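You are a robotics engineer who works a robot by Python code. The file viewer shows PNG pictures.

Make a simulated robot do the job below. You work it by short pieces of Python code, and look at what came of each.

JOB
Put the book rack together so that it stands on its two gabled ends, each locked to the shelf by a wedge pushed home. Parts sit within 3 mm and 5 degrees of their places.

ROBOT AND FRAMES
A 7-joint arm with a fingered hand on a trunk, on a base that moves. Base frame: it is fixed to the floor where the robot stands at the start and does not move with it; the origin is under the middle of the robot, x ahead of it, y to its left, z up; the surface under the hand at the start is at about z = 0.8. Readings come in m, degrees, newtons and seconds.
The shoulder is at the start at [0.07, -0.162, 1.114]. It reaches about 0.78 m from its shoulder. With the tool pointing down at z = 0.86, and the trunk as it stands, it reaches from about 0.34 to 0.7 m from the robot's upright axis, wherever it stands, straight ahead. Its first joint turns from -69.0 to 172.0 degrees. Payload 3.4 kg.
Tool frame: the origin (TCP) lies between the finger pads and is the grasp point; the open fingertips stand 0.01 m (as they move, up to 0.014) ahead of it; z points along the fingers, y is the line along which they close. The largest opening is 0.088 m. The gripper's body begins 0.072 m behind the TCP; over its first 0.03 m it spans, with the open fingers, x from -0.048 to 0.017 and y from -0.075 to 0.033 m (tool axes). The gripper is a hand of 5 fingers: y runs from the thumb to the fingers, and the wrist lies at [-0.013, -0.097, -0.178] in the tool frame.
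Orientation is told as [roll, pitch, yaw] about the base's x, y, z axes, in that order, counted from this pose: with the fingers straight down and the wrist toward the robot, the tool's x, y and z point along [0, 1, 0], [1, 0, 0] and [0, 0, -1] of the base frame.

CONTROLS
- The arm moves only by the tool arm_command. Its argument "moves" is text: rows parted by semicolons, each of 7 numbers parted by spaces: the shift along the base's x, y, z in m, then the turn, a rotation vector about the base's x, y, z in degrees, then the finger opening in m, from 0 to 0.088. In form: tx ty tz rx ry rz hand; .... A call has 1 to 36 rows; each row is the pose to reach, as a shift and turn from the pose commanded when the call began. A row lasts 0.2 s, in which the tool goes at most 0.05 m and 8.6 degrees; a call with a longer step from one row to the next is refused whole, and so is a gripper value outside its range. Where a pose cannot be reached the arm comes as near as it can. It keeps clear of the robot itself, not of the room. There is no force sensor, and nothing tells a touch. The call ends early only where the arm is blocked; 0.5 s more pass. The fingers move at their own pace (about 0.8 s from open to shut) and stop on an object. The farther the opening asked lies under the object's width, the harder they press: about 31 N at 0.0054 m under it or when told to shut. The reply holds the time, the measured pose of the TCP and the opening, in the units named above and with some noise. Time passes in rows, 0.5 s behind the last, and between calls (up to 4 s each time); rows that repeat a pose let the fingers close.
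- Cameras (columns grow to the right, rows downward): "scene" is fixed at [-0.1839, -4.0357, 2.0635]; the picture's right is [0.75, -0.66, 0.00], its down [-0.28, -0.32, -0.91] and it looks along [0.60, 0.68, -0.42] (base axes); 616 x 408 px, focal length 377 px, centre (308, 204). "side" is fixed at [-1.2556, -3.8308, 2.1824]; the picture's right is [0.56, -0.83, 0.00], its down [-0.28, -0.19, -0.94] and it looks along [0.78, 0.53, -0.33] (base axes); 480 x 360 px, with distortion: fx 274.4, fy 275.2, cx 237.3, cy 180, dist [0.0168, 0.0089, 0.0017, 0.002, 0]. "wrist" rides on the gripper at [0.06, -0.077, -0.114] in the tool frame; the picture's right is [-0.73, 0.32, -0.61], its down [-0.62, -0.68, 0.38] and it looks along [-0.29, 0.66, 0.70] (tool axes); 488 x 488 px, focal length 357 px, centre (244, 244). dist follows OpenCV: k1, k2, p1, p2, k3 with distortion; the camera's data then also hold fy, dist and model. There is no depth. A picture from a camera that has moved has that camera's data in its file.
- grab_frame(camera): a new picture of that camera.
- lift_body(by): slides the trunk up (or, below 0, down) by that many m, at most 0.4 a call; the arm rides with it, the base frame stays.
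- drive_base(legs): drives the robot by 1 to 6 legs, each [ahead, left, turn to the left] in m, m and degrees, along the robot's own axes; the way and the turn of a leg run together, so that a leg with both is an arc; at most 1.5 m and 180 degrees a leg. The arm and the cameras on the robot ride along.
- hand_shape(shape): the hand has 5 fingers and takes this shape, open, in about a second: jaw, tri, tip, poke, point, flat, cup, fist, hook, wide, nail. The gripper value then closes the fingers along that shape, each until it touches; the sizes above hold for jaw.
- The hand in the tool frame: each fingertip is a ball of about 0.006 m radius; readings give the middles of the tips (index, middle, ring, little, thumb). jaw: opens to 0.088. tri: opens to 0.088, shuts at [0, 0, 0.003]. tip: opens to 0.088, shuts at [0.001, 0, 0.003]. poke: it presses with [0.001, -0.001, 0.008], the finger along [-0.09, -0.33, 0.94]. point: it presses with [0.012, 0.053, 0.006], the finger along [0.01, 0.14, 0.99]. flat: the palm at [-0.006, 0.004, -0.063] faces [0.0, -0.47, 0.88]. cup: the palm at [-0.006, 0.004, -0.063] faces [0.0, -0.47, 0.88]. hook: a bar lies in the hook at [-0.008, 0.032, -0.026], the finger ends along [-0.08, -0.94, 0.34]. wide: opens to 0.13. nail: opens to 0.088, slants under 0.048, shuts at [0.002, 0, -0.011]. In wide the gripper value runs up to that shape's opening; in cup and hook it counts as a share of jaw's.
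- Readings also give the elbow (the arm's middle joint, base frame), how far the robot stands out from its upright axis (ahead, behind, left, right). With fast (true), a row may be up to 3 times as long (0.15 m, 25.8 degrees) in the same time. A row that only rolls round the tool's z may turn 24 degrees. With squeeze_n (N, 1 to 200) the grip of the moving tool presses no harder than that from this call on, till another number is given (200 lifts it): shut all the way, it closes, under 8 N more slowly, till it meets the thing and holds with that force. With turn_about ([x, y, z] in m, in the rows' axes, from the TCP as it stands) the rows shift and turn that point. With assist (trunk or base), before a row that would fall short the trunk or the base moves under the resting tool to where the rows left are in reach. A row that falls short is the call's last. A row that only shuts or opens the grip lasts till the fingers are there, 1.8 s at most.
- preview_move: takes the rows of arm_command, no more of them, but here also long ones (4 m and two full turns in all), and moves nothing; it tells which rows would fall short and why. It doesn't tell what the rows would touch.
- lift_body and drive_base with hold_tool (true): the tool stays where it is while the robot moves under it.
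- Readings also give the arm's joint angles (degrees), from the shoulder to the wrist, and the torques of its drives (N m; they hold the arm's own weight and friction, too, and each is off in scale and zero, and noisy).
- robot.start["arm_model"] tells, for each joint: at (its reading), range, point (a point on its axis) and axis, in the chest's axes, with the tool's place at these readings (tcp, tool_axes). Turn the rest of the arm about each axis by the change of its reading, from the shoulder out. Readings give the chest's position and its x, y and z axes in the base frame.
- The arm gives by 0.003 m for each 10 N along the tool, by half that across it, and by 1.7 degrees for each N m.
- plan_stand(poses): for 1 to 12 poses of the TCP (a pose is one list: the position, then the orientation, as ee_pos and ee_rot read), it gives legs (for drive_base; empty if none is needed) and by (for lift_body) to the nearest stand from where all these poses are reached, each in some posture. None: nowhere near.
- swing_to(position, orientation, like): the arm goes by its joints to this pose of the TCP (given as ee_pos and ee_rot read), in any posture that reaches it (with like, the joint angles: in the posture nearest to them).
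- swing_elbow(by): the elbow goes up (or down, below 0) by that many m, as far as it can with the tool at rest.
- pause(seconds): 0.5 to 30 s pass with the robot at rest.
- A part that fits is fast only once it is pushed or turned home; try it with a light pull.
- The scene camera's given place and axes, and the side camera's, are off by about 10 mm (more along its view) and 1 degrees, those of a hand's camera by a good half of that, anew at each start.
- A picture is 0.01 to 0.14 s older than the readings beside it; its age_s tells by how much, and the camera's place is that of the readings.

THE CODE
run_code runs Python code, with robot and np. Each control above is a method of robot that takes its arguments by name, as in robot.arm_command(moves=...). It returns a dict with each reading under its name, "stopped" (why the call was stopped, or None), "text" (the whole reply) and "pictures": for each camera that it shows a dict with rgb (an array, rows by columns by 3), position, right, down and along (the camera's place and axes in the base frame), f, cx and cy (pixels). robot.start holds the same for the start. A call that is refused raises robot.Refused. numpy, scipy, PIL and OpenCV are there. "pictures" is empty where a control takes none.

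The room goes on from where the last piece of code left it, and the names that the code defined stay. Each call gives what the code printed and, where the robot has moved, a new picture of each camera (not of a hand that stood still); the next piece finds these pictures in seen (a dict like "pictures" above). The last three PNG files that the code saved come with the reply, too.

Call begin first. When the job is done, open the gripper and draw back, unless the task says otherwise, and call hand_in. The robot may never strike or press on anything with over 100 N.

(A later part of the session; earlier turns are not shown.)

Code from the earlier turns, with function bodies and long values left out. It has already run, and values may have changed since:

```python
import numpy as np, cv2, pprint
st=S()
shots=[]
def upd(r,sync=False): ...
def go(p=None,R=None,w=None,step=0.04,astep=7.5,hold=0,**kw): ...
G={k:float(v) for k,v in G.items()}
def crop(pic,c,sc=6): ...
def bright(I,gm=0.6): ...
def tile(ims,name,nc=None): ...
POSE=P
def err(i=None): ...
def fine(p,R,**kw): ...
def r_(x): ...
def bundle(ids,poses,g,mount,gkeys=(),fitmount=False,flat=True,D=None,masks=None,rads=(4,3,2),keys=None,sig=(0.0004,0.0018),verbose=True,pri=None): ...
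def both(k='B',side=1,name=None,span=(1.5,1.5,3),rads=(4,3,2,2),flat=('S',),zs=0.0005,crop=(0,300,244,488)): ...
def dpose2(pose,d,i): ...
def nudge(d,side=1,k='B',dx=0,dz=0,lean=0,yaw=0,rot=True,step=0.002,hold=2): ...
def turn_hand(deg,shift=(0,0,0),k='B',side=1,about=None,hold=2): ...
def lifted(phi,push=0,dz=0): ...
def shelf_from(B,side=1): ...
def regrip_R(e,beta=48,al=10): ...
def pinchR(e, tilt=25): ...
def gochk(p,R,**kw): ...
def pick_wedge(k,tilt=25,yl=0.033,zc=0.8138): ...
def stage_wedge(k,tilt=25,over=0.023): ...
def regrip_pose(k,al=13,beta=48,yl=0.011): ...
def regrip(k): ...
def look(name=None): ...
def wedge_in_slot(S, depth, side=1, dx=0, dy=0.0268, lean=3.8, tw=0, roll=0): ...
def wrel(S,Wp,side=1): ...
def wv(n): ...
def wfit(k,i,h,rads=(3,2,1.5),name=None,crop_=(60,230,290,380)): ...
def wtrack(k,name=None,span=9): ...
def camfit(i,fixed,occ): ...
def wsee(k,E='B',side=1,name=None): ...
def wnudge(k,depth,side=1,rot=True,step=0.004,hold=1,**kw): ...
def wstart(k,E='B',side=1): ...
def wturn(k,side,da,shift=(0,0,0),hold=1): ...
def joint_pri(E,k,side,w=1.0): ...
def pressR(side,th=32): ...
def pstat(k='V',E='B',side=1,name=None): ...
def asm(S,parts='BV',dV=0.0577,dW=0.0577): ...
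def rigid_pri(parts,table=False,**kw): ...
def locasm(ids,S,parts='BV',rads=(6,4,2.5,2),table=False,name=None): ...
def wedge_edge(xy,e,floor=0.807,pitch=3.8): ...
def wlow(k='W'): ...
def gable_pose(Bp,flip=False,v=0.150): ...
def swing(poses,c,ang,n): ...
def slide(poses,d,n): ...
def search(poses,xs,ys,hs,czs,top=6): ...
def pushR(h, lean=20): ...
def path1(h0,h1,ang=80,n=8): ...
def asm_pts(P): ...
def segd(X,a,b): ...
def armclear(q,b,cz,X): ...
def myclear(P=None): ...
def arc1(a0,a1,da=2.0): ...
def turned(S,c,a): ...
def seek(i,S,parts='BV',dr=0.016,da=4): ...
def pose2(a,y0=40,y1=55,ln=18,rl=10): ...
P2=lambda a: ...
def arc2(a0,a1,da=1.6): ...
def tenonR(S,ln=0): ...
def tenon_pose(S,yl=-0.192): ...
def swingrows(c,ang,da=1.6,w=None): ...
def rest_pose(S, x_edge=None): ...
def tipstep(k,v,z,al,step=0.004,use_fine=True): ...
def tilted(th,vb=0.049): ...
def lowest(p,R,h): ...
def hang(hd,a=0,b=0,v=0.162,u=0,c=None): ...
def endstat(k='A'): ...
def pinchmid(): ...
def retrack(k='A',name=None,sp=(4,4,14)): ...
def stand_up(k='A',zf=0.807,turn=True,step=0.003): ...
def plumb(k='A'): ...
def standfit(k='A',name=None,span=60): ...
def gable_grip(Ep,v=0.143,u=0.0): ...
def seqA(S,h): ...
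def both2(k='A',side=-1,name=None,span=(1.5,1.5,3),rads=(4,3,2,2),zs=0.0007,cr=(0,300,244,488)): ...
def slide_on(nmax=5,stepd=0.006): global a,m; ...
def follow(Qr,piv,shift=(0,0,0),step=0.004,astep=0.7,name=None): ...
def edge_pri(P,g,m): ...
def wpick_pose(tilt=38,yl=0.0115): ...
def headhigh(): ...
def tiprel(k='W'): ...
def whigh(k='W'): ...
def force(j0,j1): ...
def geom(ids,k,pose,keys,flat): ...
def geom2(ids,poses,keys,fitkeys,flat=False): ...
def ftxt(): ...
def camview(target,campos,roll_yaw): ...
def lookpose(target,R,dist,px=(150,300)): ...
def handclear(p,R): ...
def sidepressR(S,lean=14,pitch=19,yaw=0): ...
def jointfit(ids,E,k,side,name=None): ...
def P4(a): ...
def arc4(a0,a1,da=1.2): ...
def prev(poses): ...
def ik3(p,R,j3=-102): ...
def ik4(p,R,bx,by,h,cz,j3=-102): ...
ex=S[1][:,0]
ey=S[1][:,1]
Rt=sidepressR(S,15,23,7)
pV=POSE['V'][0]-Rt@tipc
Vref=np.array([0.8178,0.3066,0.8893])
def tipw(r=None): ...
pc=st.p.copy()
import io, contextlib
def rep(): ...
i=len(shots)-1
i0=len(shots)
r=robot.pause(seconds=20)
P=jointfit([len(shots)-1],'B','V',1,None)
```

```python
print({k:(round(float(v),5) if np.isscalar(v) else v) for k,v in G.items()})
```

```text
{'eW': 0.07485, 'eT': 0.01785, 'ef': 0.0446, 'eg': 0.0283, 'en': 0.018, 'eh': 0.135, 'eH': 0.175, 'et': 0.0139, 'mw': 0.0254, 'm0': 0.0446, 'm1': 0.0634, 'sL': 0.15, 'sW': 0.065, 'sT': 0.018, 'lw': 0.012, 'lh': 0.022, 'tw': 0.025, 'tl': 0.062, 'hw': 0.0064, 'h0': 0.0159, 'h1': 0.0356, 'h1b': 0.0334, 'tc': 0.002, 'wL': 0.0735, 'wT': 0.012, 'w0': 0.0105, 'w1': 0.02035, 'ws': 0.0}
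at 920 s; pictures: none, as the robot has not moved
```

```python
POSE.update(P); ALL={k:POSE[k] for k in 'SABVW'}; XR=asm_pts(ALL)
r=gochk(pV+ex*0.01+ey*0.017+[0,0,0.02],Rt)
r=gochk(pV+ey*0.002+[0,0,0.014],Rt)
r=fine(pV+ey*0.002+[0,0,0.008],Rt)
look(); jz=len(shots)-1
def rep():
    with contextlib.redirect_stdout(io.StringIO()): look()
    t=tipw()-Vref
    F=force(jz,len(shots)-1)[0]
    print('cmd dz %.1f'%(1e3*(st.p[2]-pV[2])),'tip side %.1f out %.1f z %.1f'%(1e3*t@ex,1e3*t@ey,1e3*t[2]),'err',(err()[0]*1e3).round(1),'F',F.round(1),'t',st.last['time'],st.last['fingertips'][0])
    return t,F
rep()
pc=st.p.copy()
for d in [3,6,9,12,14,16,17.5,19,20.5,22]:
    r=go(pc-[0,0,d*1e-3],Rt); t,F=rep()
    if F[2]>29 or t[2]<-0.0015 or abs(t@ex)>0.004: break
```

```text
shot 330
cmd dz 10.2 tip side -0.8 out 2.4 z 9.3 err [ 1.1 -0.6 -1.6] F [0. 0. 0.] t 922.7 [0.0022, 0.0012, 0.0015]
cmd dz 7.2 tip side -1.0 out 2.6 z 5.6 err [ 1.2  0.3 -0.9] F [ 2.4 -0.3 -0.6] t 923.2 [0.0022, 0.0012, 0.0015]
cmd dz 4.2 tip side 0.3 out -0.2 z 3.3 err [-0.3  0.1 -0.3] F [ 2.3 -1.2  2.9] t 923.7 [0.0026, 0.0009, 0.0024]
cmd dz 1.2 tip side -1.3 out 1.1 z 2.6 err [-0.6 -0.6  2.3] F [ 2.1 -2.2  7.4] t 924.3 [0.0016, 0.0029, 0.0032]
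cmd dz -1.8 tip side -0.1 out 0.9 z 3.0 err [ 0.1 -0.3  5.9] F [ 3.4 -3.3 11.5] t 925.0 [0.0023, 0.0016, 0.0024]
cmd dz -3.8 tip side -1.8 out 0.7 z 1.8 err [0.3 0.6 7.4] F [ 4.6 -2.1 15.3] t 925.8 [0.0023, 0.0016, 0.0024]
cmd dz -5.8 tip side 0.1 out 0.2 z 2.6 err [-0.7  0.9  9.4] F [ 6.2 -1.3 19.4] t 926.5 [0.0021, 0.0002, 0.0021]
cmd dz -7.3 tip side 0.1 out 0.5 z 2.6 err [-0.4  0.7 10.9] F [ 6.5 -1.8 21.3] t 927.1 [0.0021, 0.0002, 0.0021]
cmd dz -8.8 tip side 0.2 out 1.0 z 1.5 err [ 0.1 -0.4 12. ] F [ 7.7 -3.8 23.7] t 927.8 [0.0018, 0.0009, 0.0031]
cmd dz -10.3 tip side 0.4 out 0.7 z 3.2 err [-0.4  0.2 13.9] F [ 6.1 -1.8 26.4] t 928.6 [0.0023, 0.0, 0.0017]
cmd dz -11.8 tip side 1.3 out 1.8 z 1.4 err [-0.8 -0.6 13.7] F [ 4.9 -0.7 29.7] t 929.3 [0.0014, 0.001, 0.0024]
at 929 s; pictures: scene, wrist, side
```

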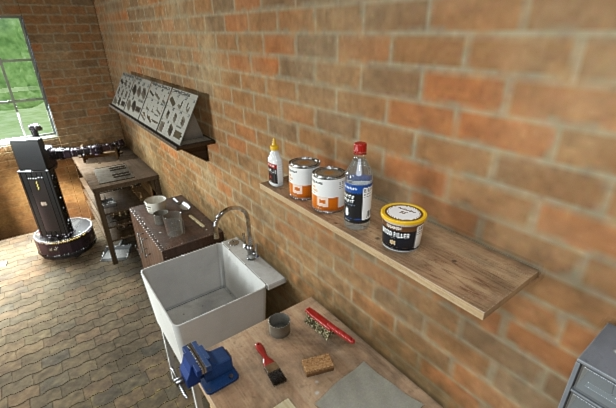

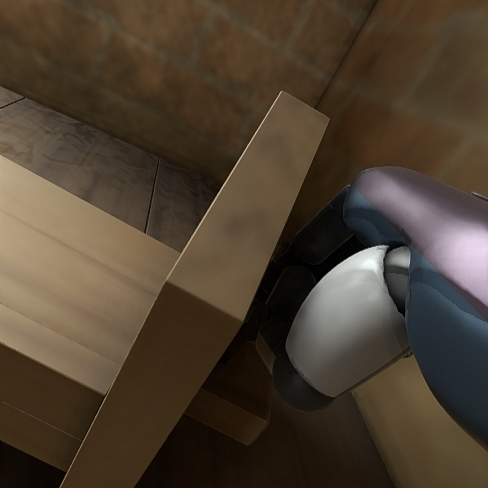

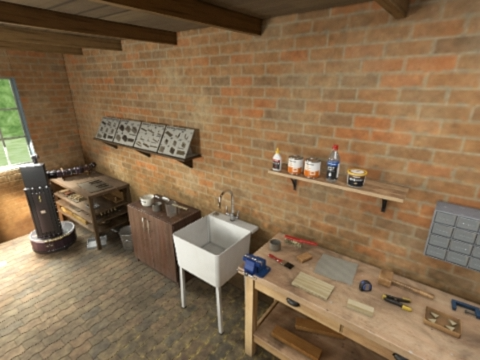

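```python
def measV(name='jv.png'):
    global P
    r=go(pV+ey*0.002+[0,0,0.014],Rt,step=0.006)
    r=gochk(pV+ex*0.01+ey*0.017+[0,0,0.02],Rt); i0=len(shots); look()
    r=gochk(pV+ex*0.05+ey*0.035+[0,0,0.02],Rt); look()
    P=jointfit([i0,i0+1],'B','V',1,name)
measV()
```

```text
shot 342
shot 343
S [0.6525 0.3735 0.8458] [  -0.     -0.   -111.64]
B [0.8003 0.3147 0.801 ] [  90.2     0.05 -111.99]
V [0.8179 0.3074 0.8874] [-89.7    3.74 -21.92]
  mouth: side 0.13 gap -0.06 up 0.25 mm | lean 0.20 roll 0.05 yaw -0.35
  tip: side -0.02 out 23.31 depth 49.70 | head: side 0.40 out 28.10 high 23.64 | lean 3.74 roll 0.32 twist -0.29
rms 0.32 n 1046 t 932
at 933 s; pictures: scene, wrist, side, jv.png
```

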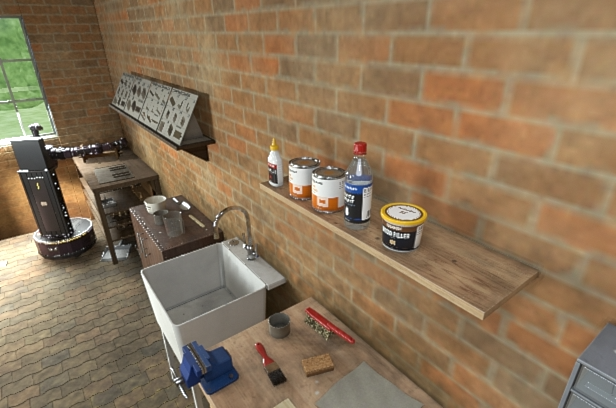

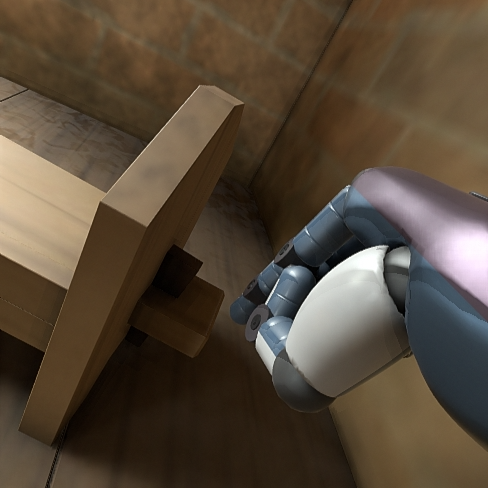

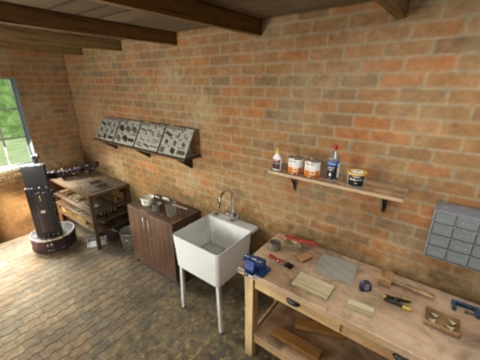

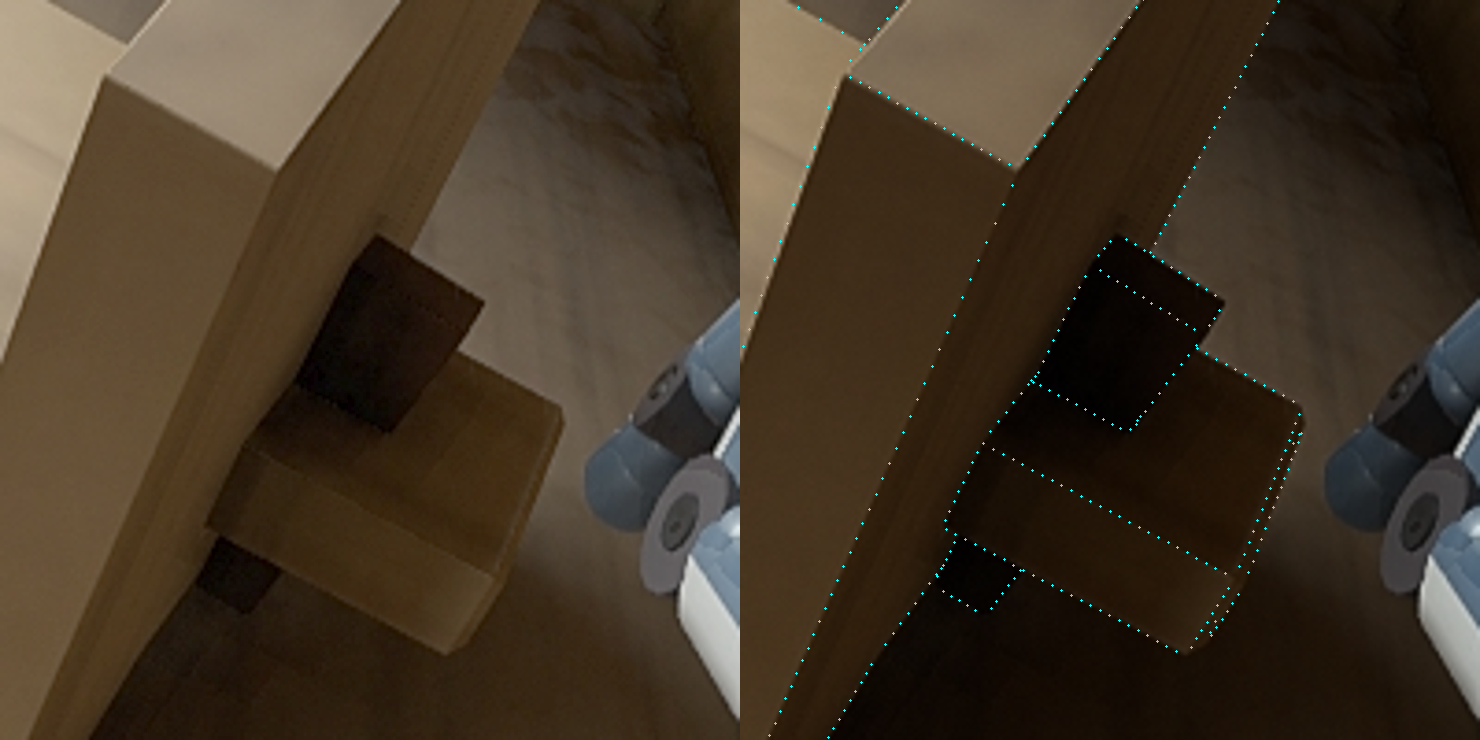

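```python
for i,s in enumerate(shots):
    l=s.get('last')
    if l and i>=150 and i<315:
        print(i,l['time'],l['shape'],l['ee_pos'],l['ee_rot'],l['width'],l['robot x, y, heading'])
```

```text
-0.1757, 29.9]
224 614.3 tip [0.5371, -0.2006, 0.9714] [-7.9, 2.8, -10.1] 0.0113 [0.0145, -0.1757, 29.8]
225 615.0 tip [0.5367, -0.2003, 0.971] [-7.9, 2.7, -10.1] 0.0113 [0.0146, -0.1757, 29.9]
226 615.9 tip [0.5366, -0.2001, 0.9711] [-7.9, 2.7, -10.4] 0.0114 [0.0146, -0.1757, 29.9]
227 617.2 tip [0.5372, -0.1986, 0.9716] [-7.9, 2.7, -10.5] 0.0126 [0.0146, -0.1757, 29.9]
228 618.5 tip [0.5372, -0.1981, 0.9717] [-7.8, 2.9, -10.5] 0.0106 [0.0146, -0.1757, 29.9]
229 620.9 tip [0.5377, -0.2002, 0.9688] [-8.2, 3.2, -10.1] 0.0461 [0.0146, -0.1757, 29.9]
230 623.3 tip [0.5377, -0.2002, 0.9687] [-8.2, 3.2, -10.1] 0.0683 [0.0146, -0.1757, 29.9]
231 626.0 tip [0.5374, -0.202, 1.0395] [-8.2, 3.2, -10.1] 0.0683 [0.0146, -0.1757, 29.9]
232 632.8 jaw [0.5475, -0.1933, 1.0395] [0.0, -0.2, 110.9] 0.0443 [0.0146, -0.1757, 29.9]
233 633.8 jaw [0.5501, -0.194, 0.9998] [-0.1, 0.2, 110.4] 0.0443 [0.0146, -0.1757, 29.9]
234 636.0 jaw [0.551, -0.1944, 0.9501] [0.4, 0.2, 110.9] 0.0443 [0.0146, -0.1757, 29.9]
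235 639.1 jaw [0.5509, -0.1946, 0.9499] [0.5, 0.3, 110.8] 0.0084 [0.0146, -0.1757, 29.8]
236 641.7 jaw [0.5496, -0.194, 1.0095] [0.5, 0.3, 110.8] 0.0082 [0.0146, -0.1757, 29.9]
237 650.0 jaw [0.3602, 0.5481, 1.1616] [0.4, 0.2, 171.0] 0.0082 [0.0781, 0.0895, 90.1]
238 655.3 jaw [0.2477, 0.3313, 0.952] [2.1, 11.1, -176.2] 0.0083 [0.0781, 0.0895, 90.0]
239 657.0 jaw [0.2554, 0.335, 0.879] [2.5, 11.9, -175.6] 0.0083 [0.0781, 0.0895, 90.0]
240 658.1 jaw [0.2728, 0.3319, 0.8783] [3.1, 12.3, -174.5] 0.0083 [0.0781, 0.0895, 90.0]
241 659.1 jaw [0.2792, 0.3307, 0.8791] [3.2, 12.8, -174.0] 0.0083 [0.0781, 0.0895, 90.0]
242 659.8 jaw [0.2805, 0.3322, 0.8803] [2.8, 12.6, -174.1] 0.0083 [0.0781, 0.0895, 90.0]
243 661.0 jaw [0.2885, 0.3327, 0.8803] [2.9, 12.6, -174.1] 0.0083 [0.0781, 0.0895, 90.0]
244 661.7 jaw [0.2944, 0.332, 0.8824] [2.8, 12.4, -174.1] 0.0083 [0.0781, 0.0895, 90.0]
245 662.4 jaw [0.3007, 0.331, 0.8831] [2.8, 12.4, -174.1] 0.0079 [0.0781, 0.0895, 90.0]
246 663.1 jaw [0.3056, 0.3322, 0.8847] [2.8, 12.4, -174.1] 0.0079 [0.0781, 0.0895, 90.0]
247 664.1 jaw [0.3098, 0.3316, 0.8855] [2.8, 12.5, -174.1] 0.0081 [0.0781, 0.0895, 90.0]
248 665.2 jaw [0.3176, 0.3298, 0.8864] [2.8, 12.5, -174.1] 0.0081 [0.0781, 0.0895, 90.0]
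249 666.1 jaw [0.323, 0.3316, 0.887] [2.8, 12.5, -174.1] 0.0081 [0.0781, 0.0895, 90.0]
250 667.0 jaw [0.3291, 0.3304, 0.8877] [2.8, 12.5, -174.1] 0.0081 [0.0781, 0.0895, 90.0]
251 667.9 jaw [0.3346, 0.3289, 0.8886] [2.8, 12.5, -174.1] 0.0081 [0.0781, 0.0895, 90.0]
252 668.7 jaw [0.3406, 0.3285, 0.8898] [2.8, 12.5, -174.1] 0.0081 [0.0781, 0.0895, 90.0]
253 669.3 jaw [0.3442, 0.3295, 0.8906] [2.8, 12.4, -174.1] 0.0081 [0.0781, 0.0895, 90.0]
254 670.1 jaw [0.3447, 0.3295, 0.8908] [3.2, 13.6, -174.3] 0.0081 [0.0781, 0.0895, 90.0]
255 672.1 jaw [0.3546, 0.3286, 0.9209] [2.4, 8.4, -174.3] 0.0082 [0.0781, 0.0895, 90.0]
256 674.4 jaw [0.3703, 0.3277, 0.9542] [1.1, 2.5, -174.2] 0.0082 [0.0781, 0.0895, 90.0]
257 675.6 jaw [0.3888, 0.3251, 0.9527] [1.5, 2.4, -174.2] 0.008 [0.0781, 0.0895, 90.0]
258 677.7 jaw [0.4292, 0.3233, 0.9537] [1.5, 2.4, -174.2] 0.008 [0.0781, 0.0895, 90.0]
259 680.2 jaw [0.4808, 0.3201, 0.9535] [1.5, 2.6, -174.3] 0.008 [0.0781, 0.0895, 90.0]
260 681.4 jaw [0.4786, 0.3212, 0.954] [1.6, 4.0, -174.2] 0.008 [0.0781, 0.0895, 90.0]
261 682.5 jaw [0.4765, 0.3212, 0.9471] [1.8, 4.9, -174.3] 0.008 [0.0781, 0.0895, 90.0]
262 683.1 jaw [0.4757, 0.321, 0.9455] [1.8, 5.5, -174.2] 0.008 [0.0781, 0.0895, 90.0]
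263 683.9 jaw [0.4743, 0.3216, 0.9445] [1.7, 5.5, -174.2] 0.008 [0.0781, 0.0895, 90.0]
264 684.3 jaw [0.474, 0.3216, 0.9442] [1.9, 5.9, -174.3] 0.008 [0.0781, 0.0895, 90.0]
265 688.2 jaw [0.4733, 0.3214, 0.9423] [1.8, 6.1, -174.2] 0.0447 [0.0781, 0.0895, 90.0]
266 690.4 jaw [0.474, 0.3209, 1.0019] [1.9, 6.1, -174.2] 0.0447 [0.0781, 0.0895, 90.0]
267 709.6 tip [0.5301, -0.1007, 0.9226] [0.3, 0.0, 20.3] 0.0303 [0.0439, -0.104, -0.0]
268 712.8 tip [0.5255, -0.0501, 0.8793] [37.6, 0.2, 7.6] 0.0303 [0.0439, -0.104, -0.0]
269 715.9 tip [0.5284, -0.0399, 0.8212] [38.3, 0.2, 8.4] 0.0303 [0.0439, -0.104, -0.0]
270 716.8 tip [0.528, -0.0388, 0.8175] [38.3, 0.2, 8.4] 0.0303 [0.0439, -0.104, -0.0]
271 721.9 tip [0.5259, -0.0413, 0.8789] [38.4, 0.1, 8.2] 0.007 [0.0439, -0.104, -0.0]
272 730.9 tip [0.5089, -0.0594, 1.0223] [-50.4, -5.6, 85.7] 0.0068 [0.0439, -0.104, -0.0]
273 737.1 tip [0.4389, 0.2715, 1.0712] [-50.9, -5.7, 85.6] 0.0076 [-0.0838, 0.2121, -0.2]
274 740.2 tip [0.4353, 0.3222, 0.9881] [-51.0, 0.9, 93.1] 0.0061 [-0.0838, 0.2122, -0.2]
275 741.2 tip [0.434, 0.3207, 0.959] [-51.0, 0.9, 93.1] 0.0059 [-0.0838, 0.2122, -0.2]
276 741.2 tip [0.434, 0.3207, 0.959] [-51.0, 0.9, 93.1] 0.0059 [-0.0838, 0.2122, -0.2]
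277 742.6 tip [0.4518, 0.3223, 0.9379] [-49.9, -4.5, 87.1] 0.0059 [-0.0838, 0.2122, -0.2]
278 743.5 tip [0.4518, 0.3215, 0.9305] [-50.8, -6.0, 86.4] 0.007 [-0.0838, 0.2122, -0.2]
279 744.2 tip [0.4524, 0.3213, 0.9292] [-50.8, -6.1, 86.6] 0.007 [-0.0838, 0.2122, -0.2]
280 745.0 tip [0.4518, 0.3215, 0.9247] [-50.8, -6.0, 86.4] 0.007 [-0.0838, 0.2122, -0.2]
281 746.0 tip [0.4532, 0.3212, 0.9206] [-51.2, -5.8, 88.3] 0.007 [-0.0838, 0.2122, -0.2]
282 747.0 tip [0.4548, 0.3211, 0.9129] [-51.0, -5.9, 88.1] 0.0069 [-0.0838, 0.2122, -0.2]
283 747.9 tip [0.4542, 0.3213, 0.9073] [-51.0, -5.9, 88.3] 0.0069 [-0.0838, 0.2122, -0.2]
284 748.7 tip [0.4534, 0.3204, 0.8982] [-51.0, -5.9, 88.2] 0.0069 [-0.0838, 0.2122, -0.2]
285 749.6 tip [0.4559, 0.3204, 0.8927] [-51.0, -5.8, 88.2] 0.0069 [-0.0838, 0.2122, -0.2]
286 750.5 tip [0.4555, 0.3205, 0.8872] [-51.2, -5.8, 88.2] 0.0068 [-0.0838, 0.2122, -0.2]
287 750.9 tip [0.4543, 0.3201, 0.885] [-51.3, -5.9, 88.3] 0.0068 [-0.0838, 0.2122, -0.2]
288 754.1 tip [0.432, 0.3193, 0.9324] [-51.1, -5.8, 88.2] 0.0358 [-0.0838, 0.2122, -0.2]
289 760.9 poke [0.4424, 0.3181, 0.9269] [-0.1, -31.8, 0.5] 0.0 [-0.0838, 0.2122, -0.2]
290 762.7 poke [0.4524, 0.3162, 0.904] [-0.2, -32.0, 0.4] 0.0 [-0.0838, 0.2122, -0.2]
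291 763.5 poke [0.4537, 0.3189, 0.9014] [-0.1, -32.3, 0.5] 0.0 [-0.0838, 0.2122, -0.2]
292 764.3 poke [0.4546, 0.3178, 0.8996] [-0.1, -32.4, 0.5] 0.0 [-0.0838, 0.2122, -0.2]
293 765.2 poke [0.4537, 0.319, 0.8972] [0.0, -32.7, 0.3] 0.0 [-0.0838, 0.2122, -0.2]
294 766.1 poke [0.4533, 0.3191, 0.8968] [0.0, -32.6, 0.4] 0.0 [-0.0838, 0.2122, -0.2]
295 767.1 poke [0.4542, 0.3195, 0.8968] [0.2, -32.9, 0.2] 0.0 [-0.0838, 0.2122, -0.2]
296 767.1 poke [0.4542, 0.3195, 0.8968] [0.2, -32.9, 0.2] 0.0 [-0.0838, 0.2122, -0.2]
297 767.8 poke [0.4533, 0.3168, 0.8958] [0.2, -33.2, 0.1] 0.0 [-0.0838, 0.2122, -0.2]
298 768.7 poke [0.4554, 0.3184, 0.8897] [0.2, -33.0, 0.2] 0.0 [-0.0838, 0.2122, -0.2]
299 769.8 poke [0.4526, 0.3188, 0.8896] [0.3, -33.3, 0.2] 0.0 [-0.0838, 0.2122, -0.2]
300 770.9 poke [0.4524, 0.3186, 0.8891] [0.5, -33.5, 0.2] 0.0 [-0.0838, 0.2122, -0.2]
301 772.9 poke [0.453, 0.3198, 0.8892] [0.7, -33.7, 0.0] 0.0 [-0.0838, 0.2122, -0.2]
302 774.7 poke [0.4527, 0.3198, 0.8893] [0.1, -33.8, 0.2] 0.0 [-0.0838, 0.2122, -0.2]
303 776.8 poke [0.4526, 0.3202, 0.8897] [0.5, -34.0, 0.0] 0.0 [-0.0838, 0.2122, -0.2]
304 778.1 poke [0.4532, 0.32, 0.8893] [0.3, -34.1, 0.0] 0.0 [-0.0838, 0.2122, -0.2]
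305 780.6 poke [0.4428, 0.3181, 0.9146] [0.0, -31.9, 0.4] 0.0 [-0.0838, 0.2122, -0.2]
306 782.4 poke [0.4372, 0.2898, 0.9236] [0.0, -32.4, 35.2] 0.0 [-0.0838, 0.2122, -0.2]
307 802.9 poke [0.9034, 0.2257, 0.9588] [-39.9, 4.8, 105.0] 0.0 [0.0954, 0.1159, 45.1]
308 804.1 poke [0.8974, 0.2057, 0.904] [-30.9, -4.0, 94.2] 0.0 [0.0954, 0.116, 45.1]
309 846.5 poke [0.4807, 0.0505, 1.0007] [-15.0, -14.9, 61.9] 0.0 [-0.0699, 0.1519, 0.5]
310 848.3 poke [0.4744, 0.1627, 0.9238] [-17.9, -18.2, 67.8] 0.0 [-0.0699, 0.1519, 0.5]
311 854.8 poke [0.5552, 0.2832, 0.872] [3.7, -15.6, 63.7] 0.0 [-0.0699, 0.1519, 0.5]
312 857.5 poke [0.5563, 0.334, 0.8739] [3.0, -15.6, 53.9] 0.0 [-0.0699, 0.1519, 0.5]
313 858.3 poke [0.5521, 0.3176, 0.8741] [2.8, -15.6, 53.8] 0.0 [-0.0699, 0.152, 0.5]
314 859.4 poke [0.5328, 0.2797, 0.889] [2.8, -15.6, 53.8] 0.0 [-0.0699, 0.1519, 0.5]
at 933 s; pictures: none, as the robot has not moved
```

```python
for i,s in enumerate(shots):
    l=s.get('last')
    if l and 150<=i<224:
        print(i,l['time'],l['shape'][:2],l['ee_pos'],[round(x) for x in l['ee_rot']],l['width'])
print('W press')
for i in range(290,306):
    print(i,shots[i]['last']['time'],'tipz %.4f'%tipw(shots[i]['last'])[2],force(290,i)[0].round(1))
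```

```text
150 389.9 po [0.4695, 0.265, 0.898] [0, -25, -4] 0.0
151 390.7 po [0.4691, 0.2651, 0.8977] [1, -26, -4] 0.0
152 391.6 po [0.469, 0.2652, 0.8975] [1, -26, -4] 0.0
153 392.7 po [0.4693, 0.2643, 0.8886] [0, -25, -4] 0.0
154 394.1 po [0.4667, 0.265, 0.8884] [1, -26, -4] 0.0
155 395.3 po [0.4672, 0.265, 0.8886] [1, -26, -4] 0.0
156 396.4 po [0.4684, 0.2662, 0.8883] [1, -26, -4] 0.0
157 397.6 po [0.4681, 0.2668, 0.8878] [1, -26, -4] 0.0
158 400.2 po [0.4571, 0.2654, 0.9139] [0, -25, -3] 0.0
159 401.8 po [0.3986, 0.2417, 1.0292] [0, -20, 0] 0.0
160 410.2 ti [0.5333, -0.0248, 0.9136] [0, -20, 0] 0.04
161 412.2 ti [0.5487, 0.0063, 0.8777] [12, 0, 43] 0.04
162 415.0 ti [0.5485, 0.0057, 0.817] [12, 0, 43] 0.04
163 420.6 ti [0.5479, 0.0057, 0.8702] [12, 0, 43] 0.0107
164 424.4 ti [0.6321, -0.1373, 0.8869] [13, 0, -40] 0.0107
165 430.8 ti [0.6317, -0.1368, 0.8826] [13, 0, -40] 0.0326
166 432.0 ti [0.601, -0.175, 0.9011] [13, 0, -40] 0.0326
167 439.5 ti [0.5994, -0.1771, 0.8555] [1, 77, -81] 0.029
168 442.1 ti [0.6209, -0.1563, 0.8453] [0, 77, -81] 0.029
169 442.7 ti [0.6186, -0.1588, 0.8463] [0, 77, -81] 0.029
170 448.4 ti [0.621, -0.1577, 0.8953] [0, 77, -81] 0.0089
171 453.7 ti [0.5006, -0.0362, 0.9041] [33, -8, -13] 0.0085
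172 455.2 ti [0.5019, -0.043, 0.8434] [37, -5, 8] 0.0085
173 456.4 ti [0.5032, -0.0423, 0.8259] [38, -5, 8] 0.0085
174 457.7 ti [0.5043, -0.0434, 0.8193] [38, -5, 8] 0.0088
175 459.8 ti [0.5273, -0.0437, 0.8311] [33, -5, 4] 0.0087
176 460.7 ti [0.5262, -0.0421, 0.8221] [40, -6, 4] 0.0087
177 461.6 ti [0.5246, -0.0427, 0.8184] [40, -6, 4] 0.0099
178 466.4 ti [0.5252, -0.0425, 0.8472] [40, -6, 4] 0.0312
179 467.8 ti [0.5256, -0.0628, 0.889] [40, -6, 4] 0.0312
180 479.5 po [0.5405, 0.5905, 1.0609] [0, -15, 46] 0.0
181 485.0 po [0.6205, 0.1404, 1.0726] [0, -5, 45] 0.0
182 487.9 po [0.7456, 0.1491, 0.931] [0, -5, 45] 0.0
183 494.6 po [0.7796, 0.3033, 0.8306] [0, -5, 59] 0.0
184 497.2 po [0.7599, 0.4081, 0.8301] [0, -5, 70] 0.0
185 499.6 po [0.7113, 0.4898, 0.8296] [0, -5, 80] 0.0
186 501.8 po [0.6472, 0.5509, 0.83] [0, -5, 90] 0.0
187 511.9 po [0.4496, 0.4258, 1.0232] [-18, 6, 60] 0.0
188 513.2 po [0.4471, 0.4113, 0.9333] [-18, 7, 60] 0.0
189 517.4 po [0.5042, 0.3809, 0.8629] [-18, 4, 62] 0.0
190 519.8 po [0.5756, 0.367, 0.8641] [-19, 0, 64] 0.0
191 521.8 po [0.6316, 0.368, 0.8641] [-19, -3, 65] 0.0
192 532.3 tr [0.5894, 0.6106, 0.9367] [0, 0, 18] 0.0779
193 534.3 tr [0.6197, 0.6412, 0.8652] [0, 0, 18] 0.0779
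194 540.0 tr [0.6221, 0.6418, 0.8156] [0, 0, 18] 0.0399
195 544.0 tr [0.5148, 0.5867, 0.8254] [0, 0, 37] 0.0393
196 547.6 tr [0.4191, 0.4721, 0.8249] [0, 0, 62] 0.0393
197 551.4 tr [0.3787, 0.3257, 0.8246] [0, 0, 87] 0.0395
198 553.5 tr [0.3283, 0.3296, 0.8255] [0, 0, 87] 0.0394
199 554.6 tr [0.3273, 0.3279, 0.8158] [-1, 0, 87] 0.0395
200 556.3 tr [0.3288, 0.3294, 0.8095] [-2, 0, 87] 0.0392
201 556.9 tr [0.3267, 0.3298, 0.8047] [-3, 0, 87] 0.0396
202 557.5 tr [0.3265, 0.3283, 0.8024] [-3, 0, 87] 0.0396
203 558.0 tr [0.3262, 0.3285, 0.8013] [-3, 0, 87] 0.0396
204 558.5 tr [0.327, 0.3303, 0.8001] [-3, 0, 87] 0.0395
205 561.2 tr [0.3252, 0.3296, 0.7969] [-3, 0, 87] 0.0748
206 562.6 tr [0.3251, 0.3312, 0.8489] [-3, 0, 87] 0.0748
207 564.8 tr [0.3452, 0.2799, 0.9085] [0, 0, 55] 0.0748
208 576.5 ti [0.524, -0.2176, 1.0741] [0, 0, 13] 0.0399
209 582.5 ti [0.664, -0.1796, 0.8898] [0, 66, -97] 0.0399
210 583.4 ti [0.6655, -0.1778, 0.8628] [0, 68, -96] 0.0399
211 584.5 ti [0.6643, -0.1768, 0.8441] [0, 68, -97] 0.0399
212 585.3 ti [0.6672, -0.1779, 0.8381] [0, 68, -97] 0.0399
213 586.3 ti [0.6678, -0.1688, 0.8395] [0, 69, -97] 0.0399
214 587.3 ti [0.6665, -0.1631, 0.8399] [0, 71, -97] 0.0405
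215 588.3 ti [0.6676, -0.1573, 0.8408] [-1, 73, -98] 0.04
216 589.0 ti [0.6687, -0.1543, 0.8411] [1, 74, -96] 0.0396
217 591.0 ti [0.6678, -0.1499, 0.8624] [1, 74, -96] 0.0401
218 595.5 ti [0.6697, -0.1492, 0.8621] [1, 74, -96] 0.016
219 599.6 ti [0.6757, -0.0947, 0.9374] [0, 39, -97] 0.016
220 601.3 ti [0.6627, -0.0761, 0.9712] [0, 34, -94] 0.0164
221 606.6 ti [0.574, -0.1195, 1.0355] [0, -3, -10] 0.0121
222 606.6 ti [0.574, -0.1195, 1.0355] [0, -3, -10] 0.0121
223 611.7 ti [0.5159, -0.2206, 0.9799] [0, -3, -10] 0.0113
W press
290 762.7 tipz 0.9031 [0. 0. 0.]
291 763.5 tipz 0.9005 [ 0.5  1.2 -0.7]
292 764.3 tipz 0.8987 [-0.3  3.   2.6]
293 765.2 tipz 0.8963 [-1.9  1.1  4.1]
294 766.1 tipz 0.8959 [-2.7  0.4  6.6]
295 767.1 tipz 0.8959 [-4.  -0.7 15.2]
296 767.1 tipz 0.8959 [-4.  -0.7 15.2]
297 767.8 tipz 0.8945 [-5.  -1.9 21.2]
298 768.7 tipz 0.8886 [-0.8  1.4 12.2]
299 769.8 tipz 0.8885 [-3.3  0.9 16.7]
300 770.9 tipz 0.8890 [-6.3  0.1 24.3]
301 772.9 tipz 0.8874 [-3.9  1.6 24.6]
302 774.7 tipz 0.8874 [-5.5  0.  24.5]
303 776.8 tipz 0.8879 [-5.7  0.3 26.6]
304 778.1 tipz 0.8875 [-2.4  2.3 27.9]
305 780.6 tipz 0.9127 [ 1.7  1.1 -1.9]
at 933 s; pictures: none, as the robot has not moved
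```

```python
for i in range(140,159):
    l=shots[i].get('last')
    if l: print(i,l['time'],l['shape'],l['ee_pos'],'tipz %.4f'%tipw(l)[2],force(146,i)[0].round(1) if l['shape']=='poke' else '')
tile([bright(crop(shots[j],(120,200,330,480),2.6),0.6) for j in (152,153,157,158)],'h1.png')
tile([bright(crop(shots[j],(120,200,330,480),2.6),0.6) for j in (297,298,304,305)],'h2.png')
```

```text
140 369.8 tip [0.469, 0.264, 0.906] tipz 0.9030 
141 370.9 tip [0.469, 0.2645, 0.8996] tipz 0.8971 
142 371.8 tip [0.4694, 0.2653, 0.8913] tipz 0.8888 
143 372.6 tip [0.4674, 0.2645, 0.8854] tipz 0.8829 
144 376.2 tip [0.4519, 0.264, 0.9359] tipz 0.9335 
145 383.7 poke [0.4675, 0.2685, 0.9294] tipz 0.9281 [2.2 2.2 0.3]
146 385.4 poke [0.4704, 0.2667, 0.9075] tipz 0.9062 [0. 0. 0.]
147 386.4 poke [0.4692, 0.2669, 0.9034] tipz 0.9021 [0.6 1.4 1.1]
148 387.6 poke [0.4696, 0.2667, 0.8996] tipz 0.8970 [1.3 1.9 1.6]
149 388.8 poke [0.4678, 0.2655, 0.8994] tipz 0.8974 [-0.7  4.5  3.7]
150 389.9 poke [0.4695, 0.265, 0.898] tipz 0.8960 [-0.6  1.3  7.8]
151 390.7 poke [0.4691, 0.2651, 0.8977] tipz 0.8957 [ 1.9  3.6 11.4]
152 391.6 poke [0.469, 0.2652, 0.8975] tipz 0.8955 [ 1.5  2.4 17.4]
153 392.7 poke [0.4693, 0.2643, 0.8886] tipz 0.8864 [-0.2  0.6  8.2]
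154 394.1 poke [0.4667, 0.265, 0.8884] tipz 0.8869 [-2.4  0.1 11.6]
155 395.3 poke [0.4672, 0.265, 0.8886] tipz 0.8868 [-2.3  0.7 15.7]
156 396.4 poke [0.4684, 0.2662, 0.8883] tipz 0.8855 [-0.1  1.3 22.4]
157 397.6 poke [0.4681, 0.2668, 0.8878] tipz 0.8850 [-1.1  1.6 26.1]
158 400.2 poke [0.4571, 0.2654, 0.9139] tipz 0.9116 [ 5.8  3.2 -3.7]
at 933 s; pictures: none, as the robot has not moved
```

```python
import os; print(os.getcwd())
tile([bright(crop(shots[j],(100,180,330,480),3),0.6) for j in (145,158)],'hh1.png')
tile([bright(crop(shots[j],(100,180,330,480),3),0.6) for j in (289,305)],'hh2.png')
```

```text
/workdir/runs/start0
at 933 s; pictures: hh1.png, hh2.png
```

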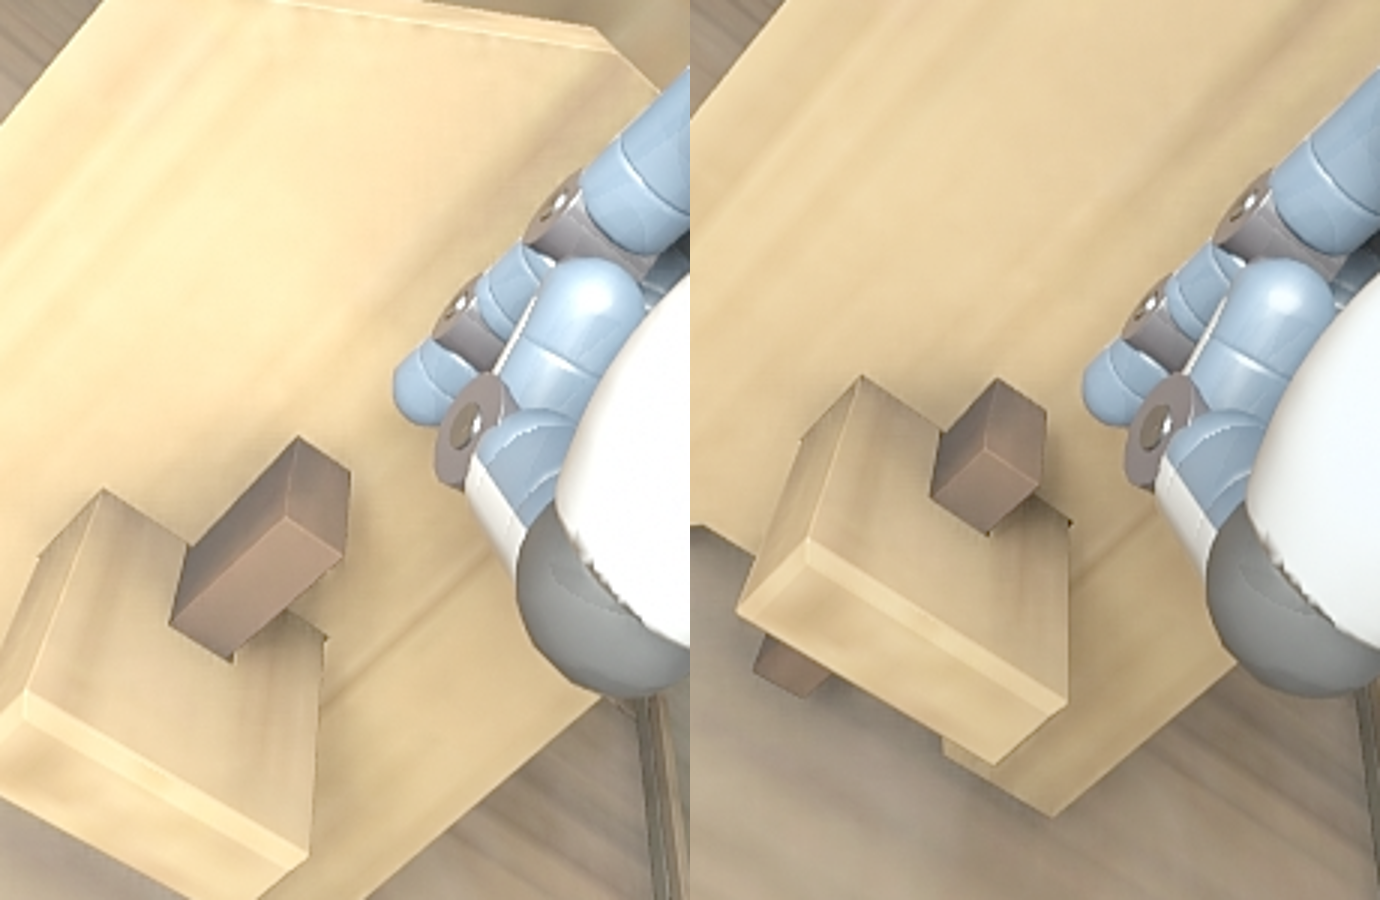

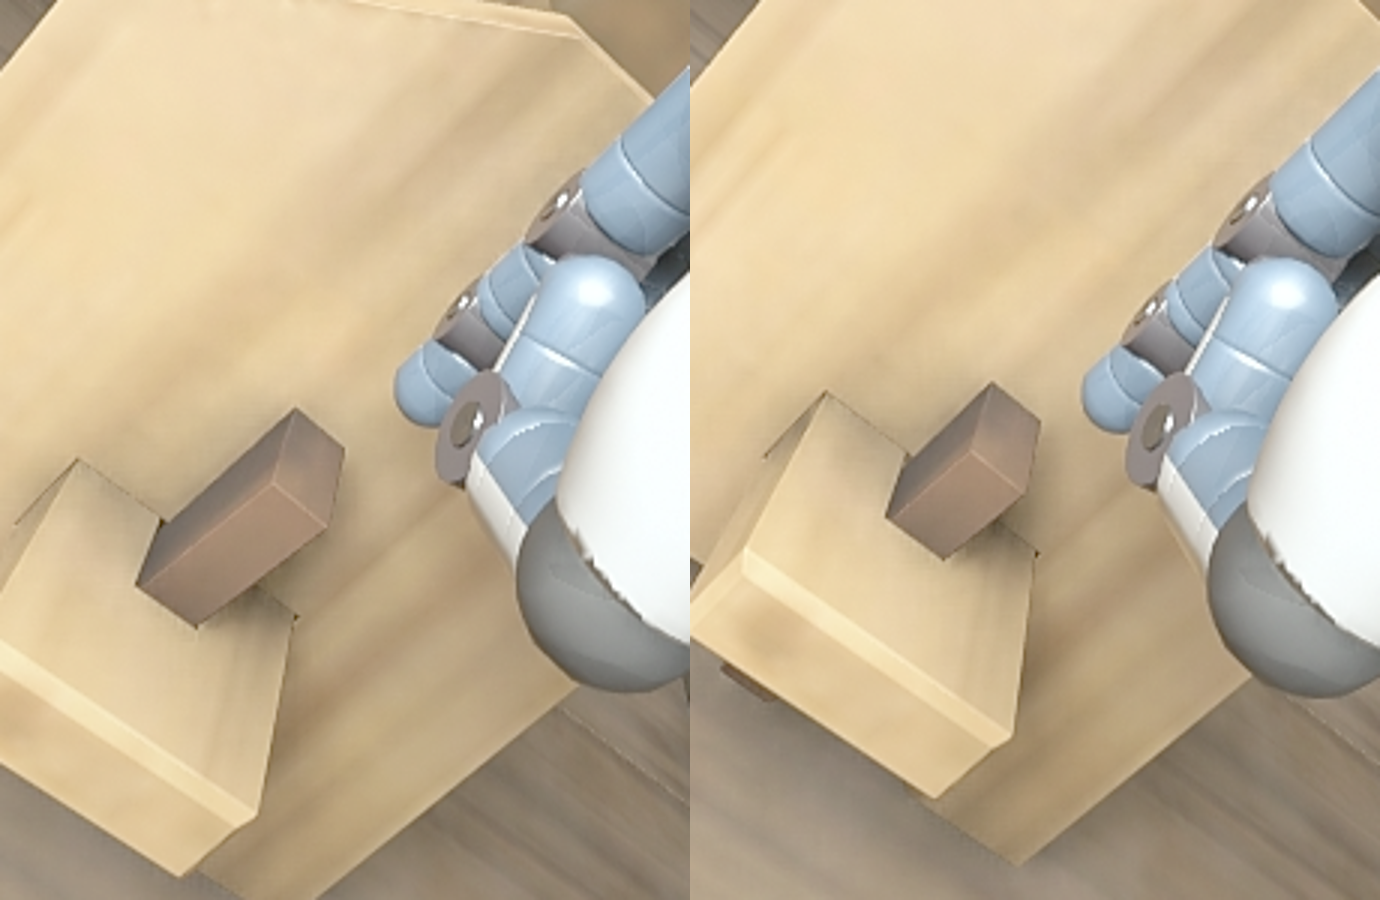

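```python
from PIL import Image, ImageDraw
def sheet(ids,name,n=4,s=400):
    T=Image.new('RGB',(n*s,((len(ids)+n-1)//n)*s))
    for k,i in enumerate(ids):
        im=Image.fromarray(shots[i]['rgb']).resize((s,s)); ImageDraw.Draw(im).text((5,5),'%d t%.0f'%(i,shots[i]['last']['time']),fill=(255,0,0))
        T.paste(im,((k%n)*s,(k//n)*s))
    T.save(name)
sheet([159,180,181,182,183,184,185,186,187,188,189,190],'s1.png')
sheet([191,192,193,194,197,206,207,237,238,256,266,273],'s2.png')
```

```text
at 933 s; pictures: s1.png, s2.png
```

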